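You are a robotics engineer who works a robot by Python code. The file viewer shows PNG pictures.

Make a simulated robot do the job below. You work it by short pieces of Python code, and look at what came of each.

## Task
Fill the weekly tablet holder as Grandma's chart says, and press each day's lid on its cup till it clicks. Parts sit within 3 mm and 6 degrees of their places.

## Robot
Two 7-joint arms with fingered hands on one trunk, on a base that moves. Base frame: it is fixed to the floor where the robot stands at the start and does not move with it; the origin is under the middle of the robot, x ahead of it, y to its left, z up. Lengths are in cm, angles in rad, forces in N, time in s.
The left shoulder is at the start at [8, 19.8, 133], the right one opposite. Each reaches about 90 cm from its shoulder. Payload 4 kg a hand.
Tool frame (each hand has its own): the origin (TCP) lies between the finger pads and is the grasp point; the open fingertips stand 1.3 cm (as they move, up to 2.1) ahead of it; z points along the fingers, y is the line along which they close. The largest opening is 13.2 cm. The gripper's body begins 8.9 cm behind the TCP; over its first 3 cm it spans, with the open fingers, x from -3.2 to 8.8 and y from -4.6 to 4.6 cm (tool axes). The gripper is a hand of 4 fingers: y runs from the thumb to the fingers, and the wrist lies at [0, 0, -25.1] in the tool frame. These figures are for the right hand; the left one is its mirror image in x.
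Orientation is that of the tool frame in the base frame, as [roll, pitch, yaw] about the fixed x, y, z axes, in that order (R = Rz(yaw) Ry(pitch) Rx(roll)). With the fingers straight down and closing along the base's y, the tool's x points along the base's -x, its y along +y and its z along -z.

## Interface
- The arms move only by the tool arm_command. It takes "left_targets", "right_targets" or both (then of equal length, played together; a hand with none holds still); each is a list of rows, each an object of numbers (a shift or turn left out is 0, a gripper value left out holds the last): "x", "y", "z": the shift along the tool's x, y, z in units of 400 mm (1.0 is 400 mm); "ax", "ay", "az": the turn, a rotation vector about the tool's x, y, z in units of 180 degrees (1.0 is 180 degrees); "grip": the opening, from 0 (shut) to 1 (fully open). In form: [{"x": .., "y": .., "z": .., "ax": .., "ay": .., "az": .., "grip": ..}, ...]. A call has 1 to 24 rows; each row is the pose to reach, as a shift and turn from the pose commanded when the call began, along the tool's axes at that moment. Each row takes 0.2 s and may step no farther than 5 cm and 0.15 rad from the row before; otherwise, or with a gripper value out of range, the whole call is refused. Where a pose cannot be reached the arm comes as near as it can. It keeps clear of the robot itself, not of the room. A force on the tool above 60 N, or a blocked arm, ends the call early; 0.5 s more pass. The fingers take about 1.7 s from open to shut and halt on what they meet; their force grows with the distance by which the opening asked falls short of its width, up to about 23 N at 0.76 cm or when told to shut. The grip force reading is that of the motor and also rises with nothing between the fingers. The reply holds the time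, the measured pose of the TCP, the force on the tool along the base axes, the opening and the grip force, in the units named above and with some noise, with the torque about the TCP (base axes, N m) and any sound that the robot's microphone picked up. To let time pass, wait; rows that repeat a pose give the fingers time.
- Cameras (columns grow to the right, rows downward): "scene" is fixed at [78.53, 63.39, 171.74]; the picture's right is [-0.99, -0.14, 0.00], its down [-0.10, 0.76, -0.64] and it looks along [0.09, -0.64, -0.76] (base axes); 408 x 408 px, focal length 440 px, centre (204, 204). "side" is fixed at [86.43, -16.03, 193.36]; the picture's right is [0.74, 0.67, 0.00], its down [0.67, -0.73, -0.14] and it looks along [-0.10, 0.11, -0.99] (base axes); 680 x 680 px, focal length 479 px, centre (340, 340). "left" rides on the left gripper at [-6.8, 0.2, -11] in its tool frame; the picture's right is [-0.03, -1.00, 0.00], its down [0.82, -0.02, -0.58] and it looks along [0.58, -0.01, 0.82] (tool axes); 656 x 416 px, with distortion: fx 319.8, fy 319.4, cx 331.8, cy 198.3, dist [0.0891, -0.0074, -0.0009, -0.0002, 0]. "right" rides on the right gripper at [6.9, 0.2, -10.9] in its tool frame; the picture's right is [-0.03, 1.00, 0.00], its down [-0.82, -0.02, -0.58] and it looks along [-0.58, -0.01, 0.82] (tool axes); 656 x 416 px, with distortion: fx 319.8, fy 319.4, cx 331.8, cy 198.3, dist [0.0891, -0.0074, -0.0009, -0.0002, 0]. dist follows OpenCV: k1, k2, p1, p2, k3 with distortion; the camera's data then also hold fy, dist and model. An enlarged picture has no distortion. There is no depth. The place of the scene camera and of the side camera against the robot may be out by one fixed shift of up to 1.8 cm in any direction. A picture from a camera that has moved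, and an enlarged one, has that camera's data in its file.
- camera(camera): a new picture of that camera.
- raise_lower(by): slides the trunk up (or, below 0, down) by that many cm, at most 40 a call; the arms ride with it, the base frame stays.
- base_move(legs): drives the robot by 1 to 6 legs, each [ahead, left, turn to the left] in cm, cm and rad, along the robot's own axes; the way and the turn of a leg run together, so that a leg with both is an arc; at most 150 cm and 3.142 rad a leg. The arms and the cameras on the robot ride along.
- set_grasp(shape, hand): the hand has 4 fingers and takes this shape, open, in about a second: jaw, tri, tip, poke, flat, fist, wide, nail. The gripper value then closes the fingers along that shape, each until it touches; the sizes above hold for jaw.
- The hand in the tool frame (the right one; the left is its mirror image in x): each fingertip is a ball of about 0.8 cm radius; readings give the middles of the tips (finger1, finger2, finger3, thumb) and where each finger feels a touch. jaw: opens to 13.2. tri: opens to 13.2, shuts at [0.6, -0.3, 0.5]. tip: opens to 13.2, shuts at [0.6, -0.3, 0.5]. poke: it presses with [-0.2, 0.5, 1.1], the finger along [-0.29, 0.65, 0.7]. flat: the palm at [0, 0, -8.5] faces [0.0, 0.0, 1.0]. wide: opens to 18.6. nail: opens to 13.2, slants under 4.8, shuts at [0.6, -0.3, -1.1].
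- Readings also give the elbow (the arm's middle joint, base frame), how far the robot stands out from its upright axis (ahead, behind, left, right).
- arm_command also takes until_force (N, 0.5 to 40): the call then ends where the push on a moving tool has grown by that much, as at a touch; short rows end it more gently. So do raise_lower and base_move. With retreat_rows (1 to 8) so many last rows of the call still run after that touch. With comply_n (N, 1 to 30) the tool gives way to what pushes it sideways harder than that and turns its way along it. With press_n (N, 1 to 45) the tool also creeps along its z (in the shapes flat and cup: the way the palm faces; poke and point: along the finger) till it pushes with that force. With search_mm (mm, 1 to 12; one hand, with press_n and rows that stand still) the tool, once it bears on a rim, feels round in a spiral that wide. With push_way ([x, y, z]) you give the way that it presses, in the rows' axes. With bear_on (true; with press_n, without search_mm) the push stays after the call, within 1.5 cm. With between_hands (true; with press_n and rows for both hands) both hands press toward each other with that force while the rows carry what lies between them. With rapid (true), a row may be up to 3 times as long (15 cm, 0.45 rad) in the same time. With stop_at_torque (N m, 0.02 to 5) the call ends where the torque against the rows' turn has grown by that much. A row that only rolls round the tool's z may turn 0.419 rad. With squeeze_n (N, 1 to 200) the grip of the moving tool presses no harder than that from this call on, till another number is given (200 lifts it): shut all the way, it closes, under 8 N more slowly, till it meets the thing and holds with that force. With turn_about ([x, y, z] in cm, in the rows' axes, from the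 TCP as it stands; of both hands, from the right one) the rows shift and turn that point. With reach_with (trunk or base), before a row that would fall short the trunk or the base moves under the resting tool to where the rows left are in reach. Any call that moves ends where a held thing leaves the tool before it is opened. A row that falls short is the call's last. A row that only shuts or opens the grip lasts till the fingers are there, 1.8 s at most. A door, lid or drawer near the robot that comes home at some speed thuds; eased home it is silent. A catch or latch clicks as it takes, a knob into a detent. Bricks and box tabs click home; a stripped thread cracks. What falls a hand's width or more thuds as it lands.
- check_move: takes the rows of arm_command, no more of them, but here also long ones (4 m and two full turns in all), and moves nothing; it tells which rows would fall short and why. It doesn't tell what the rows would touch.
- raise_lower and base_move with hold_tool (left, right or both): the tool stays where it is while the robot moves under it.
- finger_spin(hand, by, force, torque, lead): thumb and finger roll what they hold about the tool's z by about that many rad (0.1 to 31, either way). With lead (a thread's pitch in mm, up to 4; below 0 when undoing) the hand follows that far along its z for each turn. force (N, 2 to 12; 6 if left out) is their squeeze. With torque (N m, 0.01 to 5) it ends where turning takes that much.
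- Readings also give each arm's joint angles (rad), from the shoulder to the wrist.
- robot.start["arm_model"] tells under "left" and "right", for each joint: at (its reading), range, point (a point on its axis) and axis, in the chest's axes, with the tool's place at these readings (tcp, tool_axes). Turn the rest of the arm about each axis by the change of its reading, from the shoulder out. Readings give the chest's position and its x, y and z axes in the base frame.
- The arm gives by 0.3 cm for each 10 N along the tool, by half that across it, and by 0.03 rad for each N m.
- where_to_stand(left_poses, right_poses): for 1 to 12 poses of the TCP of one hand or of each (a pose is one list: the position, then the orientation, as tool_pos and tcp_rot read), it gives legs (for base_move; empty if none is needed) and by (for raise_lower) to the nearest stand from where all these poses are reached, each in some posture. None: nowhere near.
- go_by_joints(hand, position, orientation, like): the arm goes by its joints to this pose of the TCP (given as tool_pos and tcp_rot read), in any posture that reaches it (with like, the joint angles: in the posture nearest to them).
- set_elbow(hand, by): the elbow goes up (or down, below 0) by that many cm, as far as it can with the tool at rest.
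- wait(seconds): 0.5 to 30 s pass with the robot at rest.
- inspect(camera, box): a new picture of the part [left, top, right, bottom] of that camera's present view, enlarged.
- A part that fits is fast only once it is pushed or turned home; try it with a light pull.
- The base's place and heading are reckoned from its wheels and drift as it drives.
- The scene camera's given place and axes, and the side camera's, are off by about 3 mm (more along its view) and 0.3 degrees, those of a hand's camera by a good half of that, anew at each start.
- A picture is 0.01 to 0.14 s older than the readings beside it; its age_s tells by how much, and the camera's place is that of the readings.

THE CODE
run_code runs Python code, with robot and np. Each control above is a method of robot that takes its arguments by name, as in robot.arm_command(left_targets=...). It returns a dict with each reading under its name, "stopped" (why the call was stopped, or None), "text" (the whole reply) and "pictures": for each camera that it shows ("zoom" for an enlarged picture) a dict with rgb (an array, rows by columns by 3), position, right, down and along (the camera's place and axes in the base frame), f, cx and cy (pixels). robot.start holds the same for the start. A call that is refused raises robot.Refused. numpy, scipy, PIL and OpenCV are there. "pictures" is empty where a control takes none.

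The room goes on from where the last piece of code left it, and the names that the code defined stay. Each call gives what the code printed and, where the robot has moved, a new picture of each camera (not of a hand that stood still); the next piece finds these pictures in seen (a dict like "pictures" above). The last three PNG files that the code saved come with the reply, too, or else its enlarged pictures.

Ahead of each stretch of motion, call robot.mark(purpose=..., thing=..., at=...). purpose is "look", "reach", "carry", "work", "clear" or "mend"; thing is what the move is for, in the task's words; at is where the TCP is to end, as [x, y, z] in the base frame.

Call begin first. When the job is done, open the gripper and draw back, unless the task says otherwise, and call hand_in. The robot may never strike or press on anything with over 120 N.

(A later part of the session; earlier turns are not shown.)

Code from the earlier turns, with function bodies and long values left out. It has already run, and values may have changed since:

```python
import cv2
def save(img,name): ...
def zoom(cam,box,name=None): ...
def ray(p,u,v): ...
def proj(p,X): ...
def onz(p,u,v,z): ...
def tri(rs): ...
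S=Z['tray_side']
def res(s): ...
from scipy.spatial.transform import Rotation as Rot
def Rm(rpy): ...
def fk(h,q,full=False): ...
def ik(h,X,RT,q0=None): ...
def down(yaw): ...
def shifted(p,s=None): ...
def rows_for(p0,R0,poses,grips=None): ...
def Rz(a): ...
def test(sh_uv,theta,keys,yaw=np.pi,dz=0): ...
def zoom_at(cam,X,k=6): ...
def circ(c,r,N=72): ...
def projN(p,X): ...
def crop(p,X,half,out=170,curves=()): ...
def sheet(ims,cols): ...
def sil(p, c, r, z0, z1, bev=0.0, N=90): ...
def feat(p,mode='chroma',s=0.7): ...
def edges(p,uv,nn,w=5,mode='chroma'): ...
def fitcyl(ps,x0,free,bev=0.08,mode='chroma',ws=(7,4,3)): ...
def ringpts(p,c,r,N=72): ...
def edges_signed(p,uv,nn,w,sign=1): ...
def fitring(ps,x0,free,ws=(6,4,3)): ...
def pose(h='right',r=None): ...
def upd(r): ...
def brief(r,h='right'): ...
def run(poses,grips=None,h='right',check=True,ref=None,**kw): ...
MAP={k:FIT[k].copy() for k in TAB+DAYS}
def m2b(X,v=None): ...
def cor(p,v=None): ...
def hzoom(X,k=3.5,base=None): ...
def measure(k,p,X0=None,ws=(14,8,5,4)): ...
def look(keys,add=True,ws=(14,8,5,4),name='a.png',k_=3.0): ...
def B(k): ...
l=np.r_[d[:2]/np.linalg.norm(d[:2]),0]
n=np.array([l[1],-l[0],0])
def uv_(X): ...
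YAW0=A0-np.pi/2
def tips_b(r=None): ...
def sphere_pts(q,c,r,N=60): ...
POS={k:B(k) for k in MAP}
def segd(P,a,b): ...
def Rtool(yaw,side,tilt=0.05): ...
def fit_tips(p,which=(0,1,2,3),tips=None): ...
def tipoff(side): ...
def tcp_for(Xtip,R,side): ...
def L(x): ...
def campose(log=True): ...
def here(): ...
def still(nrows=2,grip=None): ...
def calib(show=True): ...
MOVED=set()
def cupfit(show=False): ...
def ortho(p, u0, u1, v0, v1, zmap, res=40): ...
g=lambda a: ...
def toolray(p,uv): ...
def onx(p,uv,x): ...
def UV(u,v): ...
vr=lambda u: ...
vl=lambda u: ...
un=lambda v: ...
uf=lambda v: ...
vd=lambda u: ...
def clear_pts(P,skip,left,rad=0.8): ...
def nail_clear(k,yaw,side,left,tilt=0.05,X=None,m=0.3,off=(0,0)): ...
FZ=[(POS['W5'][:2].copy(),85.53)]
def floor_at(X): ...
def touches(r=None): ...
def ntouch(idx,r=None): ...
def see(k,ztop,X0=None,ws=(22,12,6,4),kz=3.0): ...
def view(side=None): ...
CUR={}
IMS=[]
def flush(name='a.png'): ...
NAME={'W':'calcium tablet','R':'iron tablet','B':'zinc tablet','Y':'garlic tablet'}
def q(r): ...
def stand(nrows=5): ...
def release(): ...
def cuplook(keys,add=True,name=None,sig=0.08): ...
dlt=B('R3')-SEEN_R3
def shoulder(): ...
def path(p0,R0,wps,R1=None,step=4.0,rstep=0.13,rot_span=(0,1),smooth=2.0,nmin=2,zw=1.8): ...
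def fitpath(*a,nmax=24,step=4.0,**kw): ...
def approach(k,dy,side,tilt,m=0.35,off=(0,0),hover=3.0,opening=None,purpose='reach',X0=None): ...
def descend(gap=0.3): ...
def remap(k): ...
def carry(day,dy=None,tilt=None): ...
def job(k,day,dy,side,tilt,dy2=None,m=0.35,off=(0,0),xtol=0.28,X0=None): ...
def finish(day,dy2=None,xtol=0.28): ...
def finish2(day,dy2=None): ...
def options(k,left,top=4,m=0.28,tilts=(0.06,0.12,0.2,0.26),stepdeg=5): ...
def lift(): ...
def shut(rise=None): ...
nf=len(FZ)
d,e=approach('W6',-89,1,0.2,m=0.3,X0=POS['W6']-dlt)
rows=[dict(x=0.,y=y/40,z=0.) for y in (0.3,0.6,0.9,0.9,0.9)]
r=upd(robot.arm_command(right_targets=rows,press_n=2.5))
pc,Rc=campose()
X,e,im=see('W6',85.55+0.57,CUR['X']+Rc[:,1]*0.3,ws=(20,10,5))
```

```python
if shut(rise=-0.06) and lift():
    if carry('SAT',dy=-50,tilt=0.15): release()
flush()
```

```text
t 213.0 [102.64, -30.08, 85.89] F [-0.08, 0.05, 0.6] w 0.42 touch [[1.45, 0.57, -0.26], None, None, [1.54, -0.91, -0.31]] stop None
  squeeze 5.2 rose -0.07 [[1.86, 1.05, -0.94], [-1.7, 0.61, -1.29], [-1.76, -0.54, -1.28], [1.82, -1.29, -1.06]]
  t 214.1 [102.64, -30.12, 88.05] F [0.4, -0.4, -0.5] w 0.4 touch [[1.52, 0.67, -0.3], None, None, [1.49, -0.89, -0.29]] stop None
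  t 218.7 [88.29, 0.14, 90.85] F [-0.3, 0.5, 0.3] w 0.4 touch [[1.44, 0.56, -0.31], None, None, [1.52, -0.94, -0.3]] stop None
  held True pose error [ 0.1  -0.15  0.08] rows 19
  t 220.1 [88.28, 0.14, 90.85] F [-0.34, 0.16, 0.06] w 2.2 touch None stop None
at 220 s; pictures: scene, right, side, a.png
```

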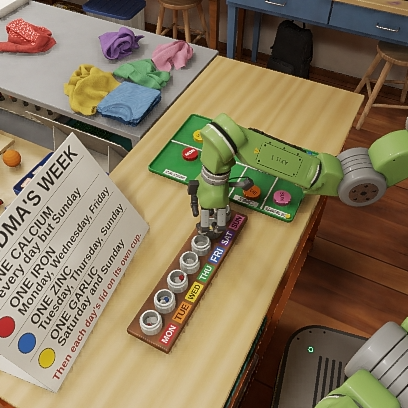

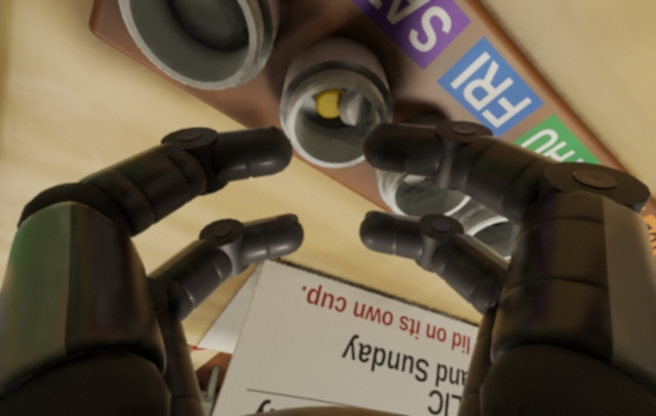

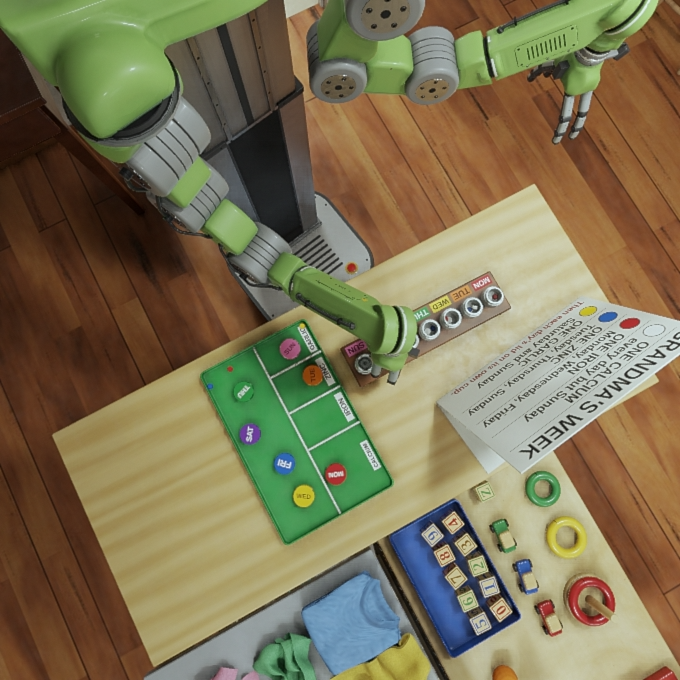

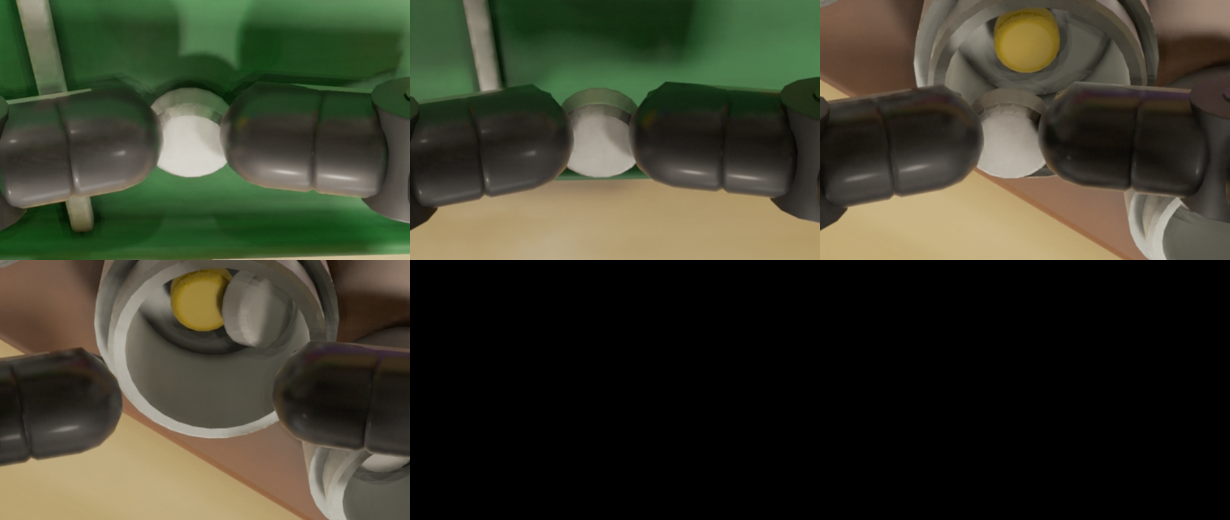

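```python
def approach(k,dy,side,tilt,m=0.35,off=(0,0),hover=3.0,opening=None,purpose='reach',X0=None):
    R=Rtool(YAW0+np.radians(dy),side,tilt);w=opening or 2*(MAP[k][3]+m)
    CUR.update(k=k,side=side,R=R,tilt=tilt,off=np.r_[off,0.],w=w)
    X0=POS[k] if X0 is None else X0
    p0,R0_=here();fz=floor_at(X0)
    tg=tcp_for(np.r_[X0[:2],fz+0.8+hover],R,side)+R@CUR['off']
    robot.mark(purpose=purpose,thing=NAME[k[0]],at=L(tg-[0,0,hover]))
    d=tg-p0;d[2]=0;D=np.linalg.norm(d);d/=D
    if D>10:
        zc=93.2
        wps=([p0+d*1.0+[0,0,2.0],np.r_[(p0+d*5)[:2],zc]] if p0[2]<93 else [])+[np.r_[(tg-d*5)[:2],zc-0.8],tg-d*0.8+[0,0,2.0],tg];span=(0.15,0.9)
    else: wps=[p0+[0,0,max(1.2,tg[2]-p0[2])],tg];span=(0.3,1)
    ps=fitpath(p0,R0_,wps,R,step=4.2 if D>10 else 2.5,smooth=1.5 if D>10 else 0.6,rot_span=span)
    r=run(ps,[None]*3+[w/13.2]*(len(ps)-3),ref=(p0,R0_));q(r);print('  rows',len(ps),'pose error',here()[0]-tg)
    X,e,im=see(k,fz+MAP[k][4],X0=X0);IMS.append(im);print('  seen',k,X,'off',X[:2]-X0[:2],'res',round(e,2))
    CUR['X']=X;return np.linalg.norm(X[:2]-X0[:2]),e
for uv in [(457,97),(516,208)]: print(uv_(m2b(onz(S,*uv,86.1))))
robot.mark(purpose='reach',thing='iron tablet',at=L(POS['R1']))
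r=upd(robot.raise_lower(by=5));q(r);print(r['chest position'])
ok=job('R1','FRI',-89,-1,0.06,dy2=-40,X0=POS['R1']+[0.2,0.12,0]);flush()
```

```text
[75.84 20.82]
[85.6  20.86]
  t 221.3 [88.36, 0.14, 95.76] F [-0.7, -0.1, -0.7] w 2.23 touch None stop None
[40.04, 14.02, 138.38]
R1 -> FRI
  t 224.4 [61.35, -25.84, 88.46] F [0.0, -0.2, -0.3] w 1.99 touch None stop None
  rows 14 pose error [-0.12  0.01  0.25]
  seen R1 [ 63.14 -26.3   85.97] off [-0.05  0.09] res 0.28
  t 225.6 [61.52, -25.87, 85.5] F [0.4, 0.2, -0.6] w 1.99 touch None stop None
  t 227.1 [61.46, -25.72, 85.28] F [0.37, -0.03, 1.84] w 1.91 touch [None, [-2.23, 1.37, -0.36], [-2.31, -1.12, -0.29], None] stop None
  floor 85.47 expected 85.51 tablet against the pinch [ 0.03 -0.05  0.59] res 0.37
  t 229.4 [61.46, -25.75, 85.49] F [-0.1, 0.06, 0.98] w 0.25 touch [None, [-1.69, 0.58, -0.57], [-1.77, -0.57, -0.5], None] stop None
  squeeze 5.1 rose 0.21 [[1.83, 0.41, -1.22], [-1.82, 1.18, -1.09], [-1.82, -1.18, -1.09], [1.82, -0.78, -1.16]]
  t 230.4 [61.64, -25.74, 87.66] F [0.0, 0.2, -0.3] w 0.25 touch [None, [-1.68, 0.57, -0.53], [-1.77, -0.65, -0.53], None] stop None
  t 235.0 [86.72, 3.85, 90.48] F [0.4, -0.2, 0.2] w 0.25 touch [None, [-1.72, 0.66, -0.38], [-1.81, -0.58, -0.37], None] stop None
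  held True pose error [ 0.01 -0.05 -0.03] rows 17
  t 236.0 [86.75, 3.82, 90.5] F [0.17, 0.01, -0.09] w 1.86 touch None stop None
  cup THU [90.28 10.18 90.1 ] off [ 0.06  0.21 -0.15] score 0.71
  cup FRI [88.4   5.03 90.14] off [ 0.03  0.17 -0.11] score 0.67
  cup SAT [86.52 -0.08 90.21] off [-0.    0.15 -0.03] score 0.53
at 236 s; pictures: scene, right, left, side, a.png
```

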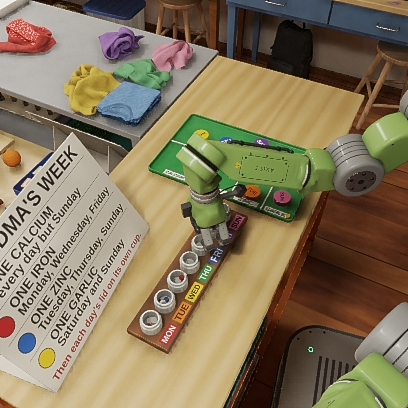

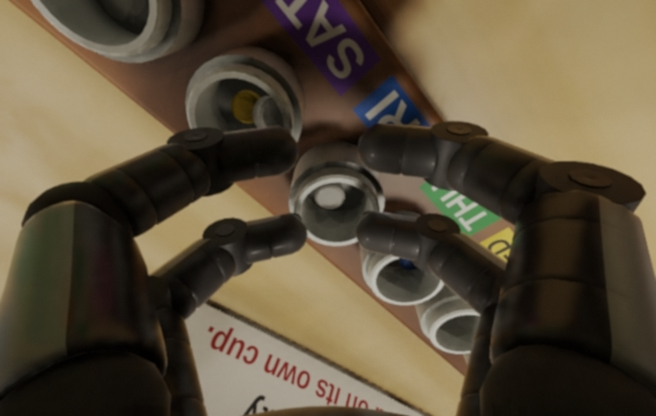

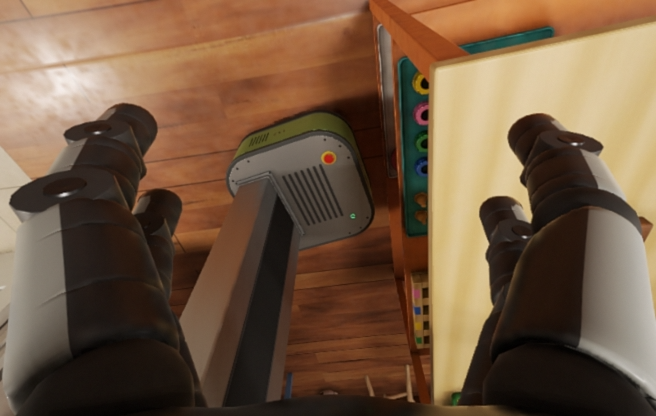

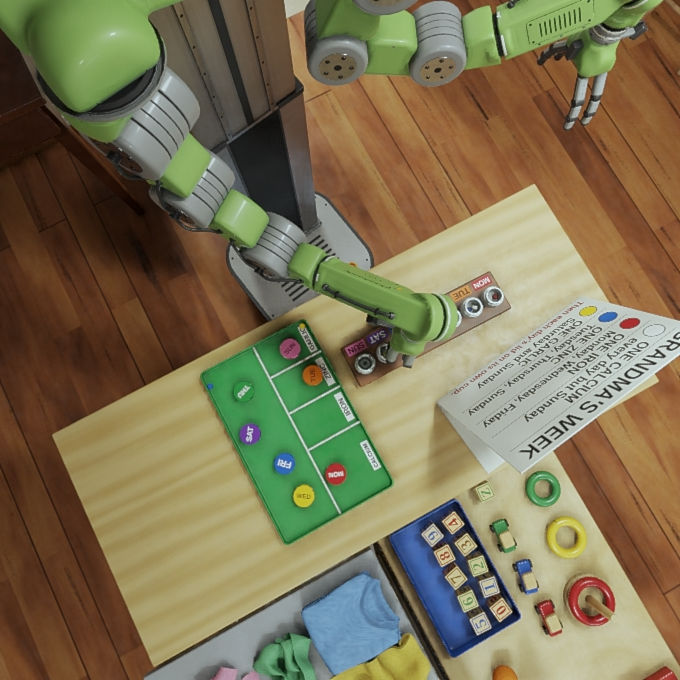

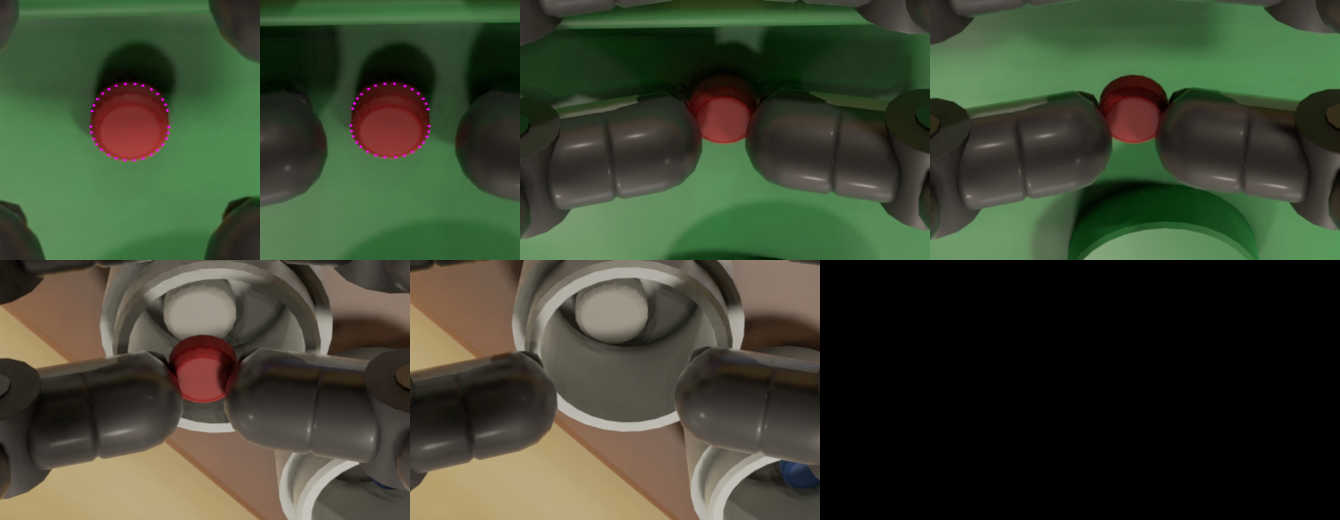

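```python
Rtool0=Rtool
def Rtool(yaw,side,tilt=0.05): return Rtool0(yaw,side,tilt)@Rot.from_rotvec([ROLL[0],0,0]).as_matrix()
ROLL=[-0.08]
d,e=approach('B1',4,-1,0.2,m=0.3,off=(-0.15,0),hover=2.2,X0=POS['B1']+[0.15,0.17,0])
IMS.append(view());flush('a.png')
zoom('side',[335,255,520,400],'b')
```

```text
t 240.3 [62.08, -34.15, 87.66] F [-0.1, -0.3, -0.8] w 1.86 touch None stop None
  rows 18 pose error [ 0.13 -0.22 -0.05]
  seen B1 [ 62.66 -32.2   85.96] off [ 0.1  -0.01] res 0.15
at 240 s; pictures: scene, right, side, a.png, b.png
```

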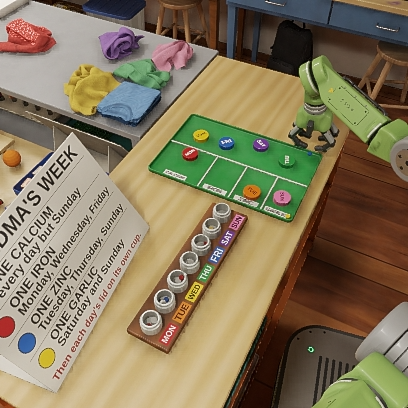

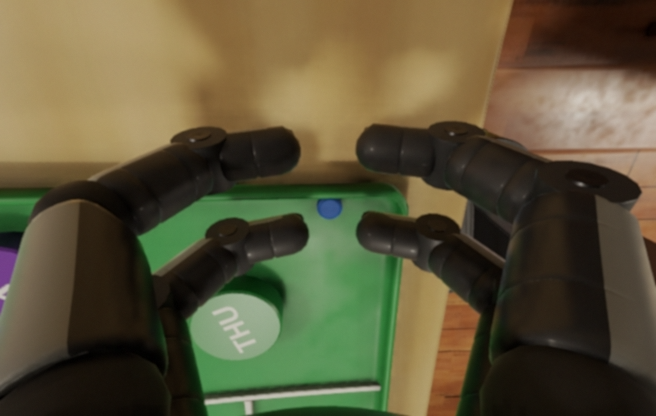

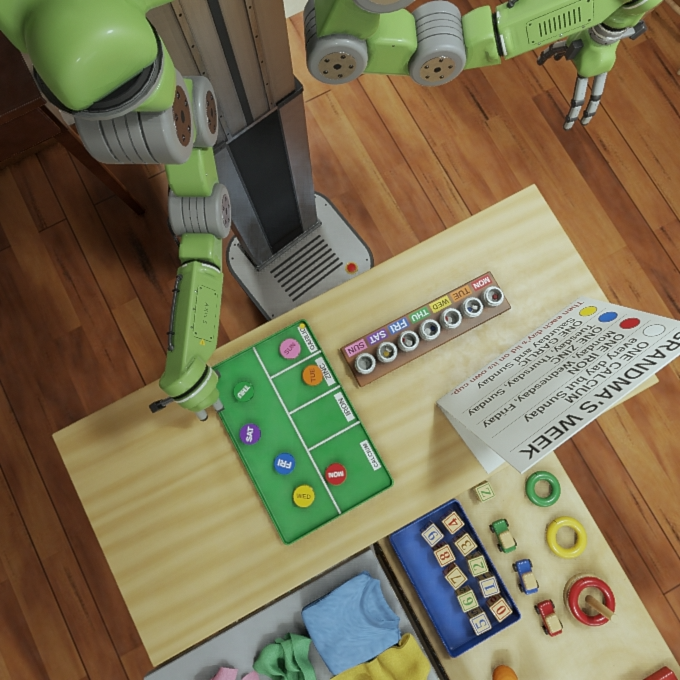

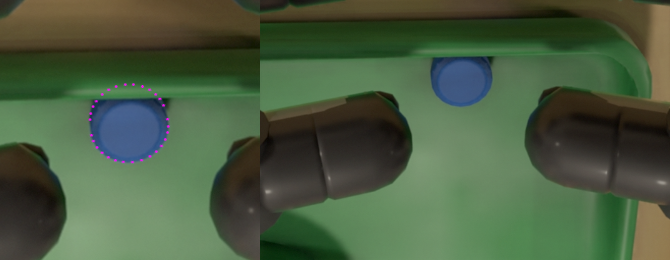

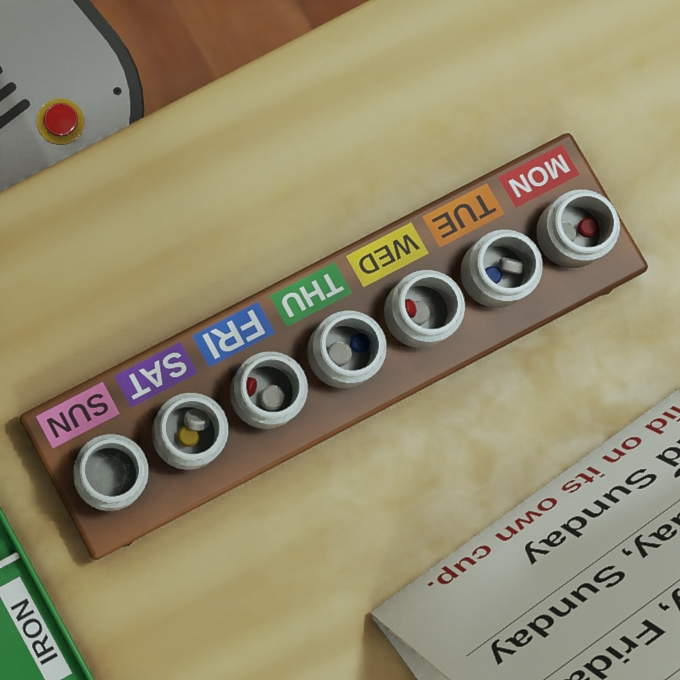

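```python
nf=len(FZ)
ok,rel=descend(0.4);print(ok,rel);del FZ[nf:]
pc,Rc=here();fz=floor_at(CUR['X'])
print('nail heights',[(pc+Rc@np.array([-1.8,y,-0.31]))[2]-fz for y in (0.6,-0.6)])
X,e,im=see('B1',fz+0.46,CUR['X'],ws=(14,6,4));IMS.append(im);pc,Rc=campose();print('tablet in tool',Rc.T@(X-[0,0,0.23]-pc));IMS.append(view());flush()
```

```text
t 241.8 [62.05, -33.93, 86.06] F [-0.9, 0.0, 0.4] w 1.86 touch None stop None
  t 243.2 [62.19, -33.91, 85.7] F [0.05, 0.07, 1.75] w 1.83 touch [None, [-1.99, 3.35, -0.76], None, None] stop None
  floor 85.7 expected 85.5 tablet against the pinch [ 0.22 -0.03  0.7 ] res 0.42
True [ 0.22 -0.03  0.7 ]
nail heights [np.float64(0.2941583282755147), np.float64(0.1981836860731505)]
tablet in tool [-1.73 -0.04 -0.23]
at 243 s; pictures: scene, right, side, a.png
```

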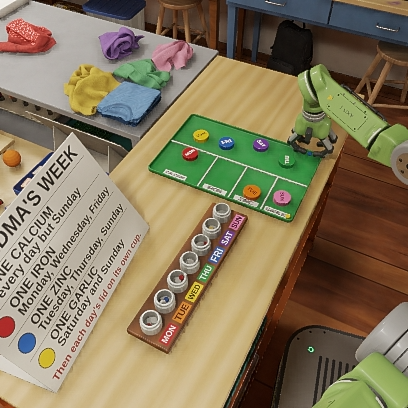

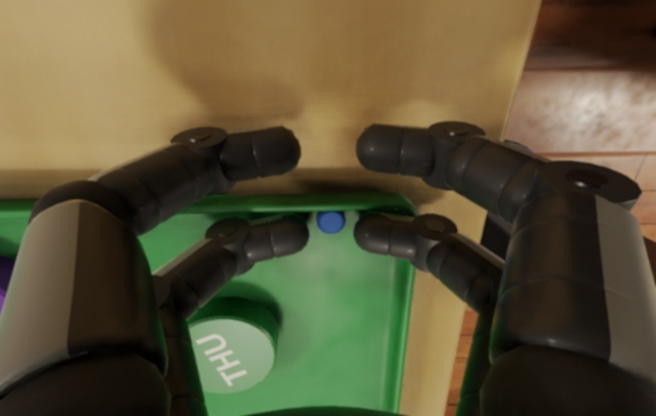

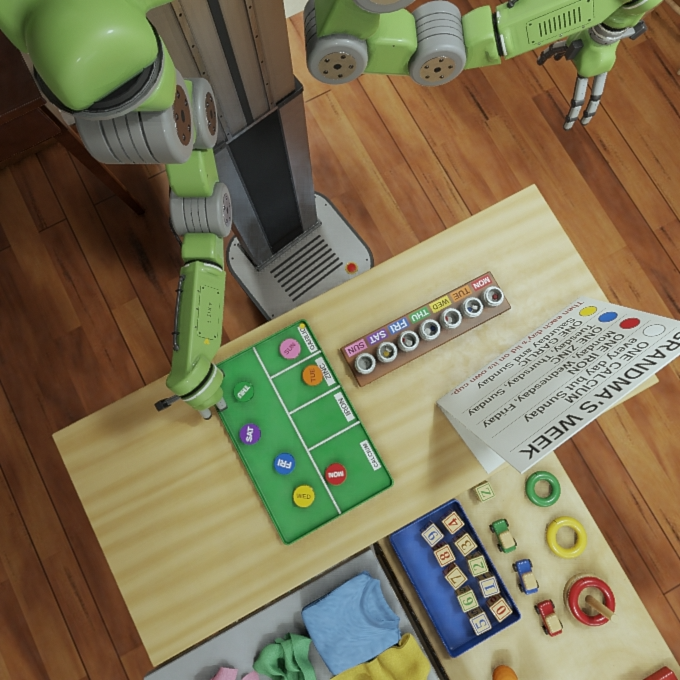

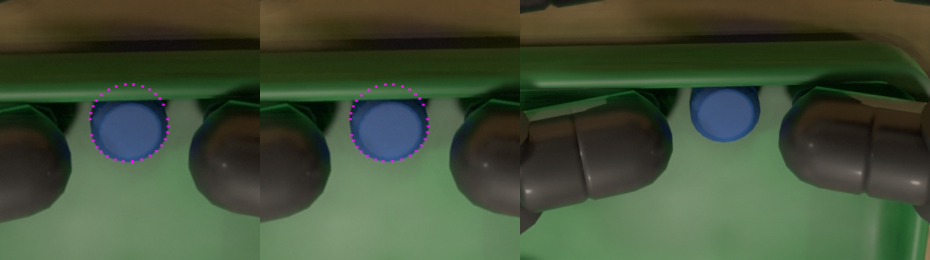

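```python
ROLL[0]=0.0
if shut(rise=0.0) and lift():
    if carry('SUN',dy=1,tilt=0.1): release();cuplook(['SAT','SUN'])
flush()
# can the hand reach the corner for the slide?
Rd=down(YAW0+0.017);p0,R0_=here()
tg=np.r_[POS['Y1'][:2],floor_at(POS['Y1'])+0.52+0.8]-Rd@np.array([1.8,-3.8,0.5])
print(tg,robot.check_move(right_targets=rows_for(p0,R0_,[(p0+[0,0,2],R0_),(tg+[0,0,3],Rd),(tg,Rd),(tg+n*3.6,Rd)]))['text'])
```

```text
t 245.4 [62.17, -33.89, 85.69] F [-0.34, 0.25, 3.2] w 0.16 touch [None, [-1.74, 0.74, -0.43], [-1.68, -0.53, -0.48], None] stop None
  squeeze 4.8 rose -0.01 [[1.77, 0.47, -1.08], [-1.86, 1.24, -1.08], [-1.79, -0.98, -1.09], [1.82, -0.67, -1.1]]
  t 246.4 [62.0, -33.72, 87.83] F [0.0, 0.4, 0.1] w 0.16 touch [None, [-1.68, 0.74, -0.41], [-1.68, -0.51, -0.49], None] stop None
  t 249.7 [84.22, -7.21, 90.7] F [0.7, 1.0, 0.2] w 0.14 touch [None, [-1.71, 0.71, -0.42], [-1.61, -0.47, -0.45], None] stop None
  held True pose error [ 0.11 -0.18  0.02] rows 14
  t 250.7 [84.14, -7.1, 90.65] F [0.33, -0.12, -0.04] w 1.78 touch None stop None
  cup SAT [86.61 -0.25 90.1 ] off [ 0.08 -0.03 -0.15] score 1.0
  cup SUN [84.76 -5.39 90.11] off [ 0.07 -0.07 -0.13] score 0.65
[65.26 -5.26 87.3 ] every row is in reach
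right fingertips at the last pose, as now bent (base frame): [[66.4, -7.6, 88.2], [67.5, -4.2, 88.3], [70.8, -5.3, 88.3], [69.8, -8.8, 88.3]]
at 251 s; pictures: scene, right, side, a.png
```

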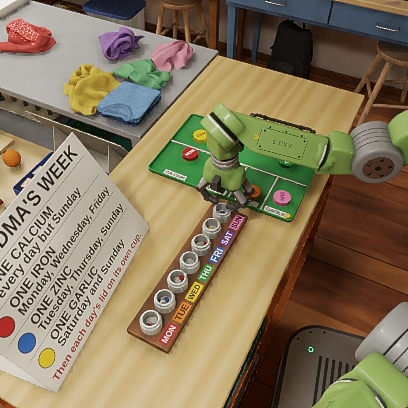

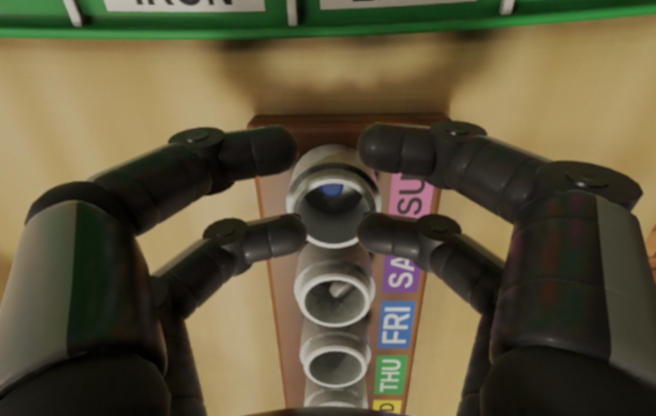

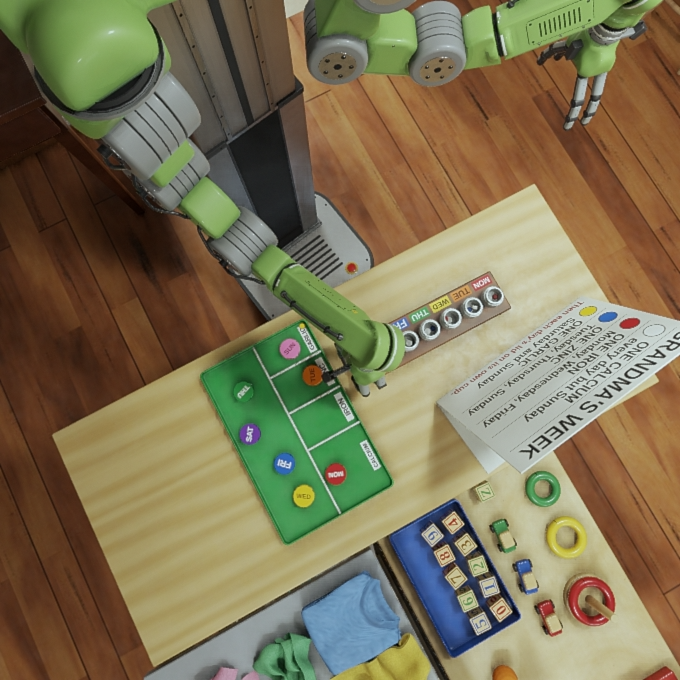

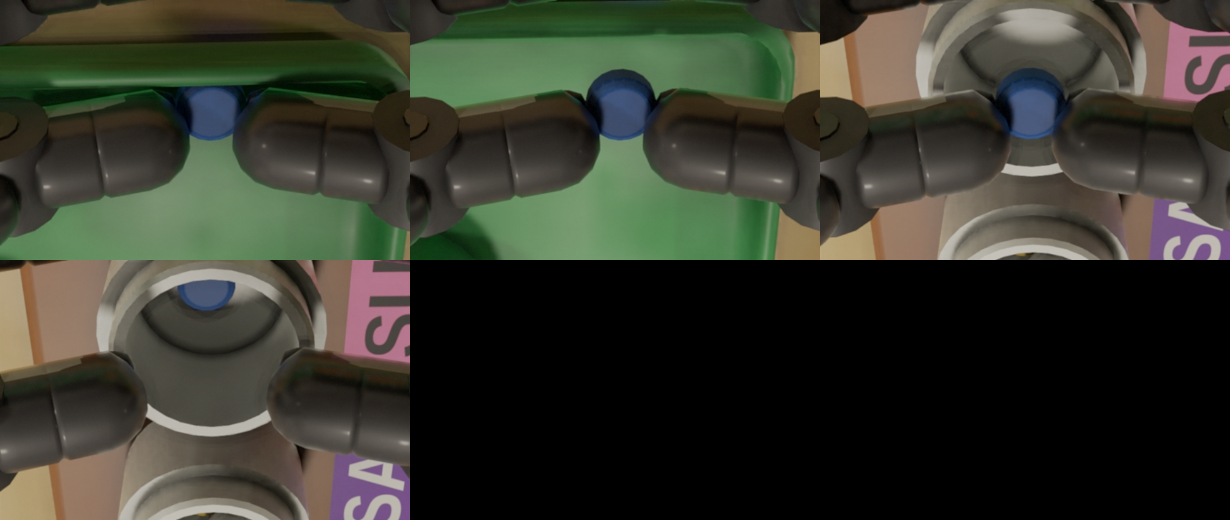

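```python
k='Y1';Rd=down(YAW0+0.017);p0,R0_=here();X0=POS['Y1']+[0.15,0.12,0];fz=floor_at(X0)
tg=np.r_[X0[:2],fz+0.52+0.8+2.0]-Rd@np.array([1.8,-4.05,0.5])
robot.mark(purpose='reach',thing='garlic tablet',at=L(tg-[0,0,2]))
d=tg-p0;d[2]=0;d/=np.linalg.norm(d)
ps=fitpath(p0,R0_,[p0+d*0.8+[0,0,2.5],p0+d*7+[0,0,3.2],tg-d*2+[0,0,2.5],tg],Rd,step=3.8,smooth=1.5,rot_span=(0.15,0.9))
g=[None]*3+list(np.linspace(2.5,6.5,4)/13.2)+[6.5/13.2]*(len(ps)-7)
r=run(ps,g,ref=(p0,R0_));q(r);print(r['right_fingertips'],tips_b())
CUR.update(k=k,side=1,R=Rd)
X,e,im=see(k,fz+0.52,X0=X0);IMS.append(im);print(X,X-X0,e)
p=zoom_at('scene',MAP['Y1'][:3]+[-1,0,1]);IMS.append(cv2.resize(p['rgb'],(260,260)));flush()
```

```text
t 253.6 [65.26, -5.03, 89.01] F [0.5, -0.2, 0.1] w 6.54 touch None stop None
[[1.77, 4.13, 0.05], [-1.75, 3.98, 0.14], [-1.75, -4.05, 0.08], [1.77, -3.94, -0.04]] [[60.78 -5.37 88.96]
 [62.06 -2.09 88.86]
 [69.66 -4.68 88.93]
 [68.42 -7.98 89.06]]
[68.4  -7.91 86.  ] [-0.03  0.16 -0.09] 0.47609281432444484
at 254 s; pictures: scene, right, side, a.png
```

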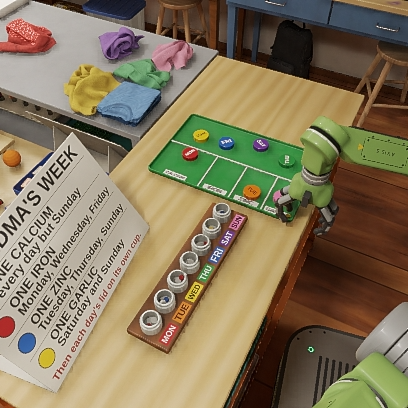

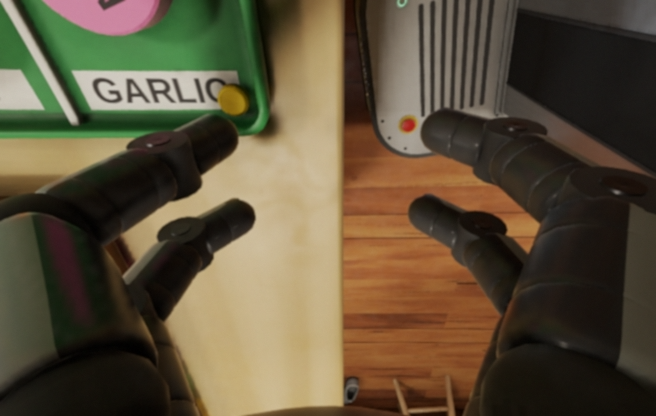

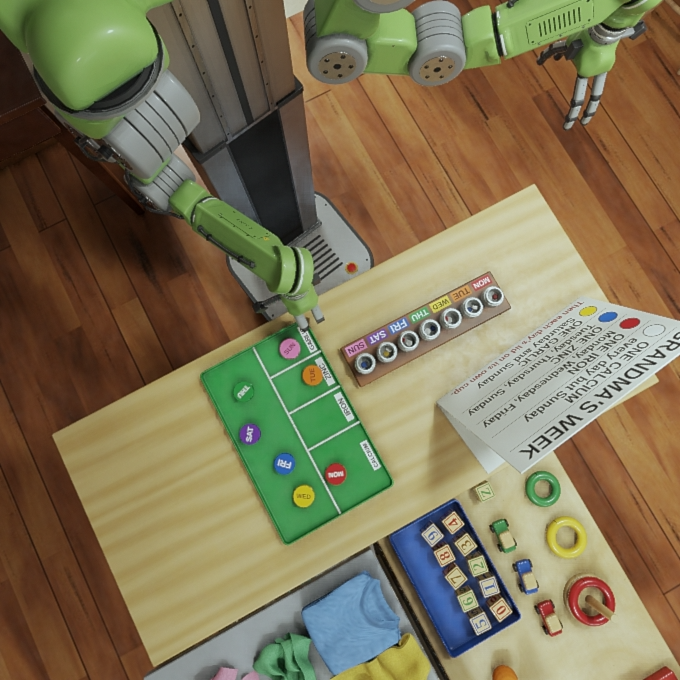

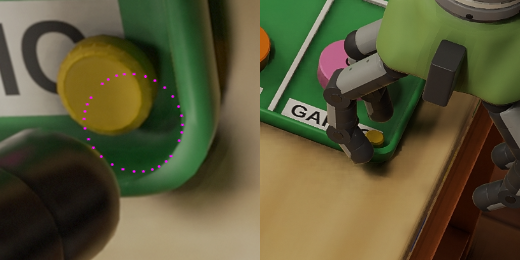

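```python
for kk in ('FRI','WED','SAT','TUE','MON'): remap(kk)
base=robot.camera(camera='right')['pictures']['right']
X1=onz(cor(base),233,100,fz+0.45);X,e,im=see(k,fz+0.52,X0=X1,ws=(10,6,4));IMS.append(im);print(X,X-POS['Y1'],e,uv_(X))
x,e,im=see('SUN',fz+1.3,ws=(20,10,5),kz=1.8) if False else (None,None,None)
pc,Rc=campose()
print('thumb cap now',onx(base,(152,141),2.9),'finger cap',onx(base,(512,126),2.9))
p_=dict(base);print('open cap',onx(base,(75,142),2.9),onx(base,(563,127),2.9))
p=zoom('right',[110,50,310,177],'b')
# rim's inner top edges
for uv in [(258,60),(262,100),(150,127),(230,124)]: print(uv,uv_(onz(cor(base),*uv,fz+0.75)))
flush()
```

```text
remap FRI [ 0.02 -0.01] 0.19
remap WED [ 0.03 -0.  ] 0.33
remap SAT [0.08 0.05] 0.21
remap TUE [-0.   -0.02] 0.22
remap MON [-0.01 -0.01] 0.24
[68.47 -8.52 86.  ] [ 0.2  -0.33 -0.09] 0.5262165888672886 [67.29 15.24]
thumb cap now [ 2.9  -5.01 -2.19] finger cap [ 2.9   5.35 -1.78]
open cap [ 2.9  -7.04 -2.22] [ 2.9   6.6  -2.01]
(258, 60) [65.89 13.5 ]
(262, 100) [65.96 15.07]
(150, 127) [71.05 16.32]
(230, 124) [67.54 16.15]
at 254 s; pictures: b.png, a.png
```

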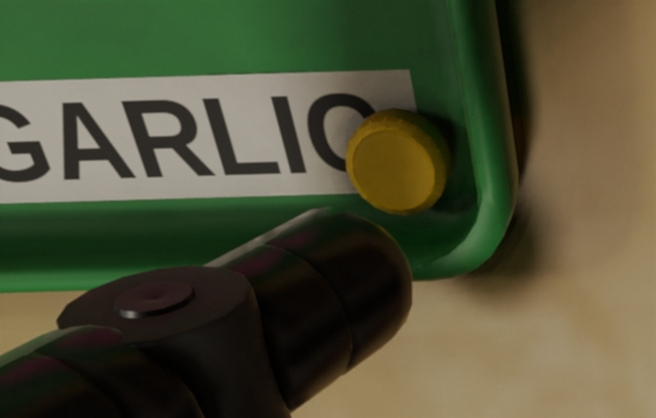

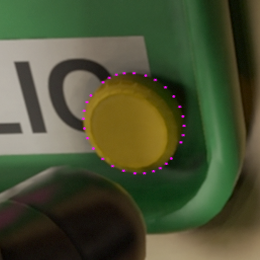

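```python
XY1=X.copy();pc,Rc=campose()
W=11.3
tg=np.r_[(XY1-n*0.2)[:2],fz+0.52+0.8+0.9]-Rd@np.array([1.8,-(W/2+0.8),0.5])
t=robot.check_move(right_targets=rows_for(pc,Rc,[(tg,Rd),(tg-[0,0,1.2],Rd),(tg+n*3.8-[0,0,1.2],Rd)]))['text'];print(tg,t)
if 'every row is in reach' in t:
    ps=[(pc+(tg-pc)*np.array([a,a,b]),Rd) for a,b in ((0.3,0.05),(0.65,0.25),(0.9,0.6),(1,0.9),(1,1))]
    r=run(ps,[W/13.2]*5,ref=(pc,Rc));q(r);print(r['right_fingertips'],tips_b())
    X,e,im=see(k,fz+0.52,X0=XY1,ws=(14,8,4));IMS.append(im);pc,Rc=campose();print(X,e,'tablet top in tool',Rc.T@(X-pc))
    zoom('right',[40,50,260,190],'b');flush()
```

```text
[62.76 -4.66 88.2 ] every row is in reach
right fingertips at the last pose, as now bent (base frame): [[61.8, -6.3, 86.9], [63.1, -2.9, 86.9], [70.7, -5.5, 86.9], [69.5, -8.9, 87.0]]
  t 254.9 [62.76, -4.46, 88.3] F [0.4, 0.5, -0.6] w 11.27 touch None stop None
[[1.83, 6.4, 0.61], [-1.86, 6.45, 0.5], [-1.71, -6.46, 0.57], [1.85, -6.53, 0.48]] [[56.11 -4.13 87.7 ]
 [57.25 -0.62 87.8 ]
 [69.43 -4.92 87.72]
 [68.34 -8.32 87.82]]
[68.5  -8.43 86.  ] 0.32596453671316905 tablet top in tool [ 1.74 -6.84  2.38]
at 255 s; pictures: scene, right, side, b.png, a.png
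```

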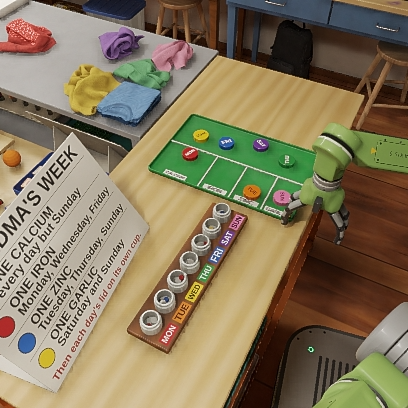

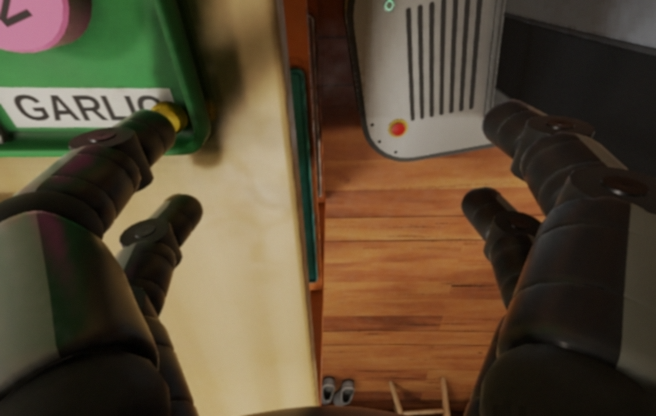

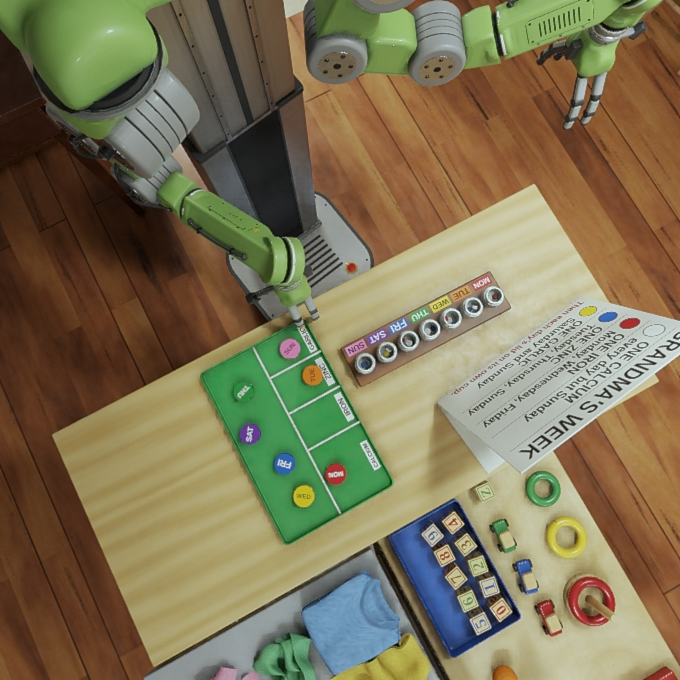

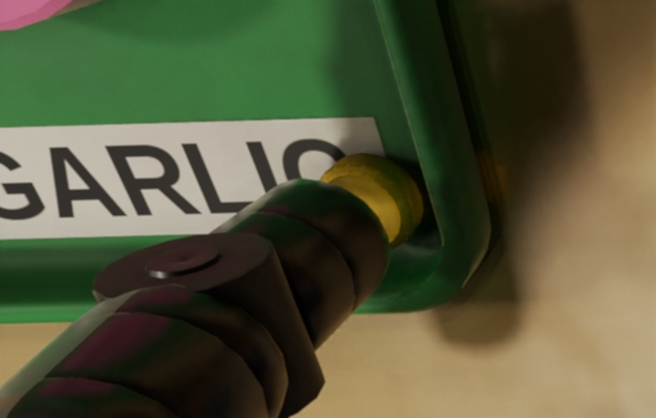

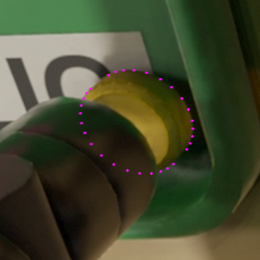

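```python
rows=[dict(x=-0.04/40,y=-0.17/40,z=z/40) for z in (0.5,0.9)]
r=upd(robot.arm_command(right_targets=rows));q(r)
r=upd(robot.arm_command(right_targets=still(5),press_n=2.5));q(r)
t=touches()
if not t or t[3] is None:
    r=upd(robot.arm_command(right_targets=still(3),press_n=2.5));q(r);t=touches()
if t and t[3] is not None and ntouch((0,1,2))==0 and abs(t[3][1]+6.47)<0.35:
    p0,R0_=pose();dv=R0_.T@(n*3.9-l*0.1)
    robot.mark(purpose='work',thing='slide the garlic tablet out of the corner',at=L(p0+n*3.9))
    rows=[dict(x=float(dv[0]*a/40),y=float(dv[1]*a/40),z=0.) for a in (0.05,0.15,0.28,0.42,0.56,0.7,0.83,0.94,1)]
    r=upd(robot.arm_command(right_targets=rows,press_n=2.5));q(r)
zoom('right',[40,50,260,190],'b')
```

```text
t 255.7 [62.89, -4.57, 87.32] F [-0.4, 0.3, 1.2] w 11.28 touch [None, None, None, [1.83, -6.51, 1.23]] stop None
  t 257.1 [62.84, -4.68, 87.34] F [0.05, -0.13, 2.21] w 11.39 touch [None, None, None, [1.77, -6.65, 1.23]] stop None
  t 259.4 [66.63, -6.04, 87.41] F [0.6, -0.6, 1.3] w 11.3 touch [None, None, None, [1.79, -6.46, 1.17]] stop None
at 259 s; pictures: scene, right, side, b.png
```

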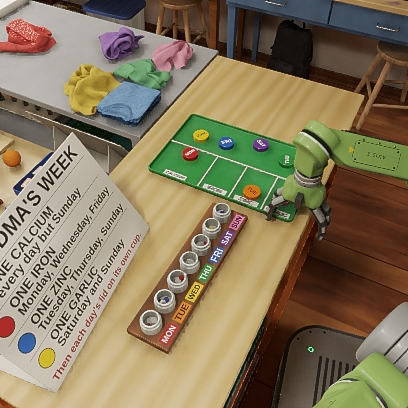

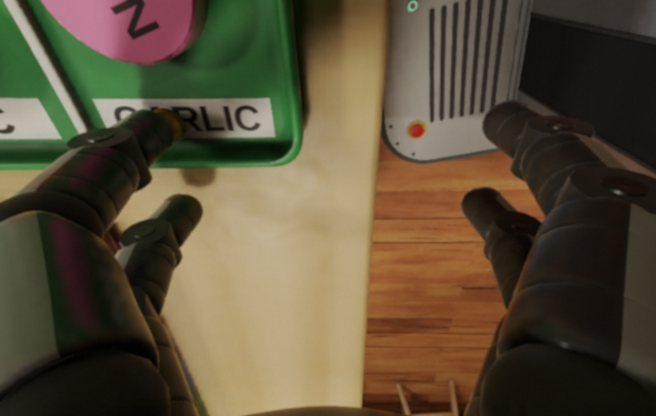

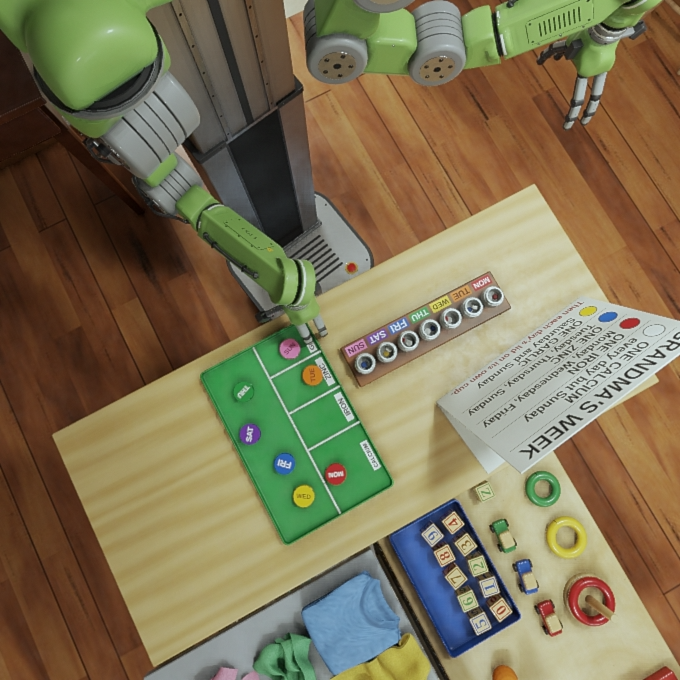

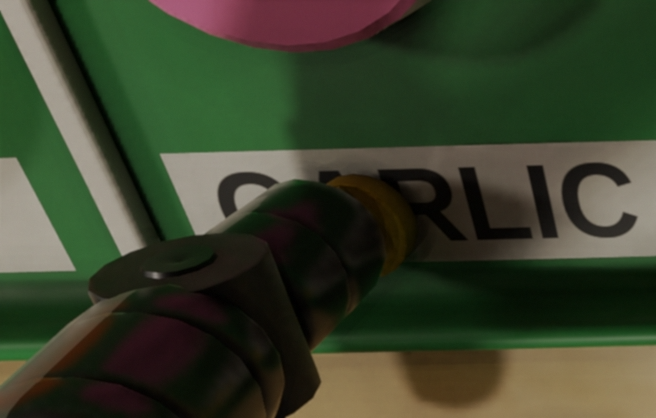

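```python
pc,Rc=campose();X0=pc+Rc@np.array([1.8,-6.45,1.25]);print(X0,uv_(X0))
POS['Y1']=X0.copy();MOVED.add('Y1')
side=1;tilt=0.08;R=Rtool(YAW0+0.017,side,tilt);w=2.05
CUR.update(k='Y1',side=side,R=R,tilt=tilt,off=np.zeros(3),w=w)
tg=tcp_for(np.r_[X0[:2],floor_at(X0)+0.8+2.4],R,side)
robot.mark(purpose='reach',thing='garlic tablet',at=L(tg-[0,0,2.4]))
hi=max(pc[2]+1.6,tg[2])
ps=[(pc+[0,0,0.8],Rc),(pc+[0,0,1.5],Rc)]
for a,b in ((0.12,0),(0.3,0),(0.5,0),(0.7,0.1),(0.87,0.4),(0.97,0.8),(1,1)):
    ps.append((np.r_[pc[:2]+(tg-pc)[:2]*a,hi+(tg[2]-hi)*b],Rc@Rot.from_rotvec(Rot.from_matrix(Rc.T@R).as_rotvec()*a).as_matrix()))
r=run(ps,[None,None]+[w/13.2]*7,ref=(pc,Rc));q(r)
X,e,im=see('Y1',floor_at(X0)+0.52,X0=X0,ws=(26,14,6,4));IMS.append(im);print(X,X-X0,e);CUR['X']=X
IMS.append(view());flush()
```

```text
[71.97 -9.79 86.05] [71.02 15.24]
  t 261.6 [72.53, -8.04, 87.55] F [-0.1, -0.3, 0.3] w 2.46 touch None stop None
[71.9  -9.78 86.  ] [-0.08  0.02 -0.05] 1.0679426453197238
at 262 s; pictures: scene, right, side, a.png
```

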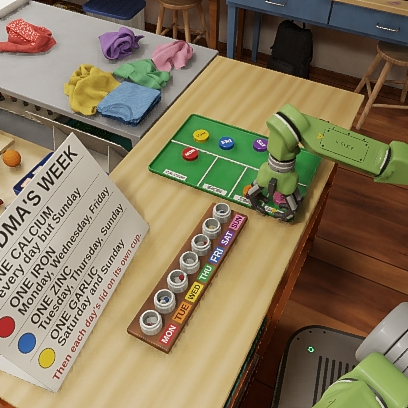

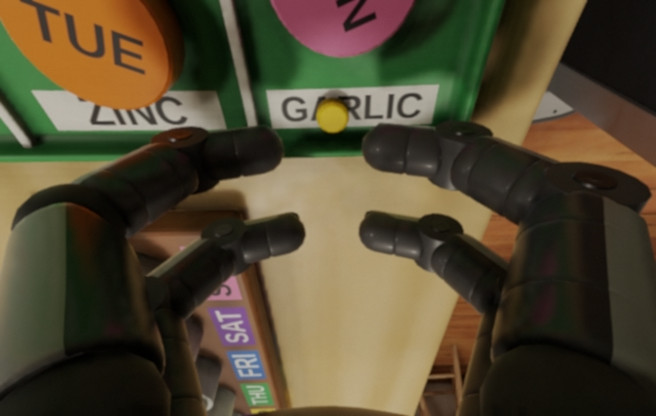

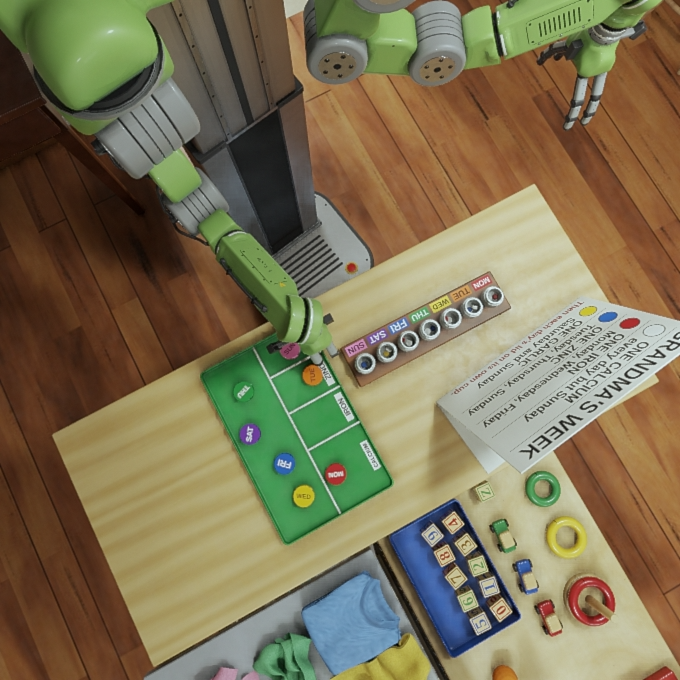

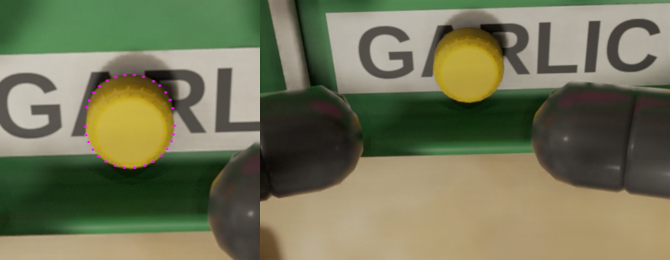

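```python
ok=finish('SUN');flush()
```

```text
t 262.8 [72.56, -8.04, 85.67] F [0.7, -0.5, 1.0] w 1.96 touch None stop None
  t 264.0 [72.53, -8.0, 85.39] F [0.01, 0.13, 1.33] w 2.03 touch [[2.34, 1.32, -0.28], None, None, [1.93, -2.99, -0.71]] stop None
  floor 85.65 expected 85.48 tablet against the pinch [-0.01 -0.02  0.57] res 0.63
  t 265.7 [72.5, -8.02, 85.66] F [-0.09, 0.26, 0.71] w 0.43 touch [[1.7, 0.51, -0.48], None, None, [1.65, -0.7, -0.55]] stop None
  squeeze 5.3 rose 0.27 [[1.77, 1.15, -1.07], [-1.84, 0.59, -1.22], [-1.83, -0.71, -1.24], [1.8, -1.19, -1.05]]
  t 266.7 [72.59, -8.02, 87.89] F [-0.2, 0.4, 0.1] w 0.38 touch [[1.73, 0.59, -0.46], None, None, [1.69, -0.71, -0.38]] stop None
  t 269.0 [85.17, -3.64, 90.42] F [-0.3, 0.6, 0.2] w 0.38 touch [[1.68, 0.56, -0.44], None, None, [1.73, -0.69, -0.38]] stop None
  held True pose error [-0.07  0.   -0.14] rows 9
  t 270.3 [85.19, -3.68, 90.47] F [0.21, 0.04, 0.03] w 1.85 touch None stop None
  cup SAT [86.6  -0.12 90.13] off [ 0.05  0.11 -0.12] score 0.69
  cup SUN [84.74 -5.26 90.15] off [ 0.04  0.06 -0.09] score 0.65
at 270 s; pictures: scene, right, side, a.png
```

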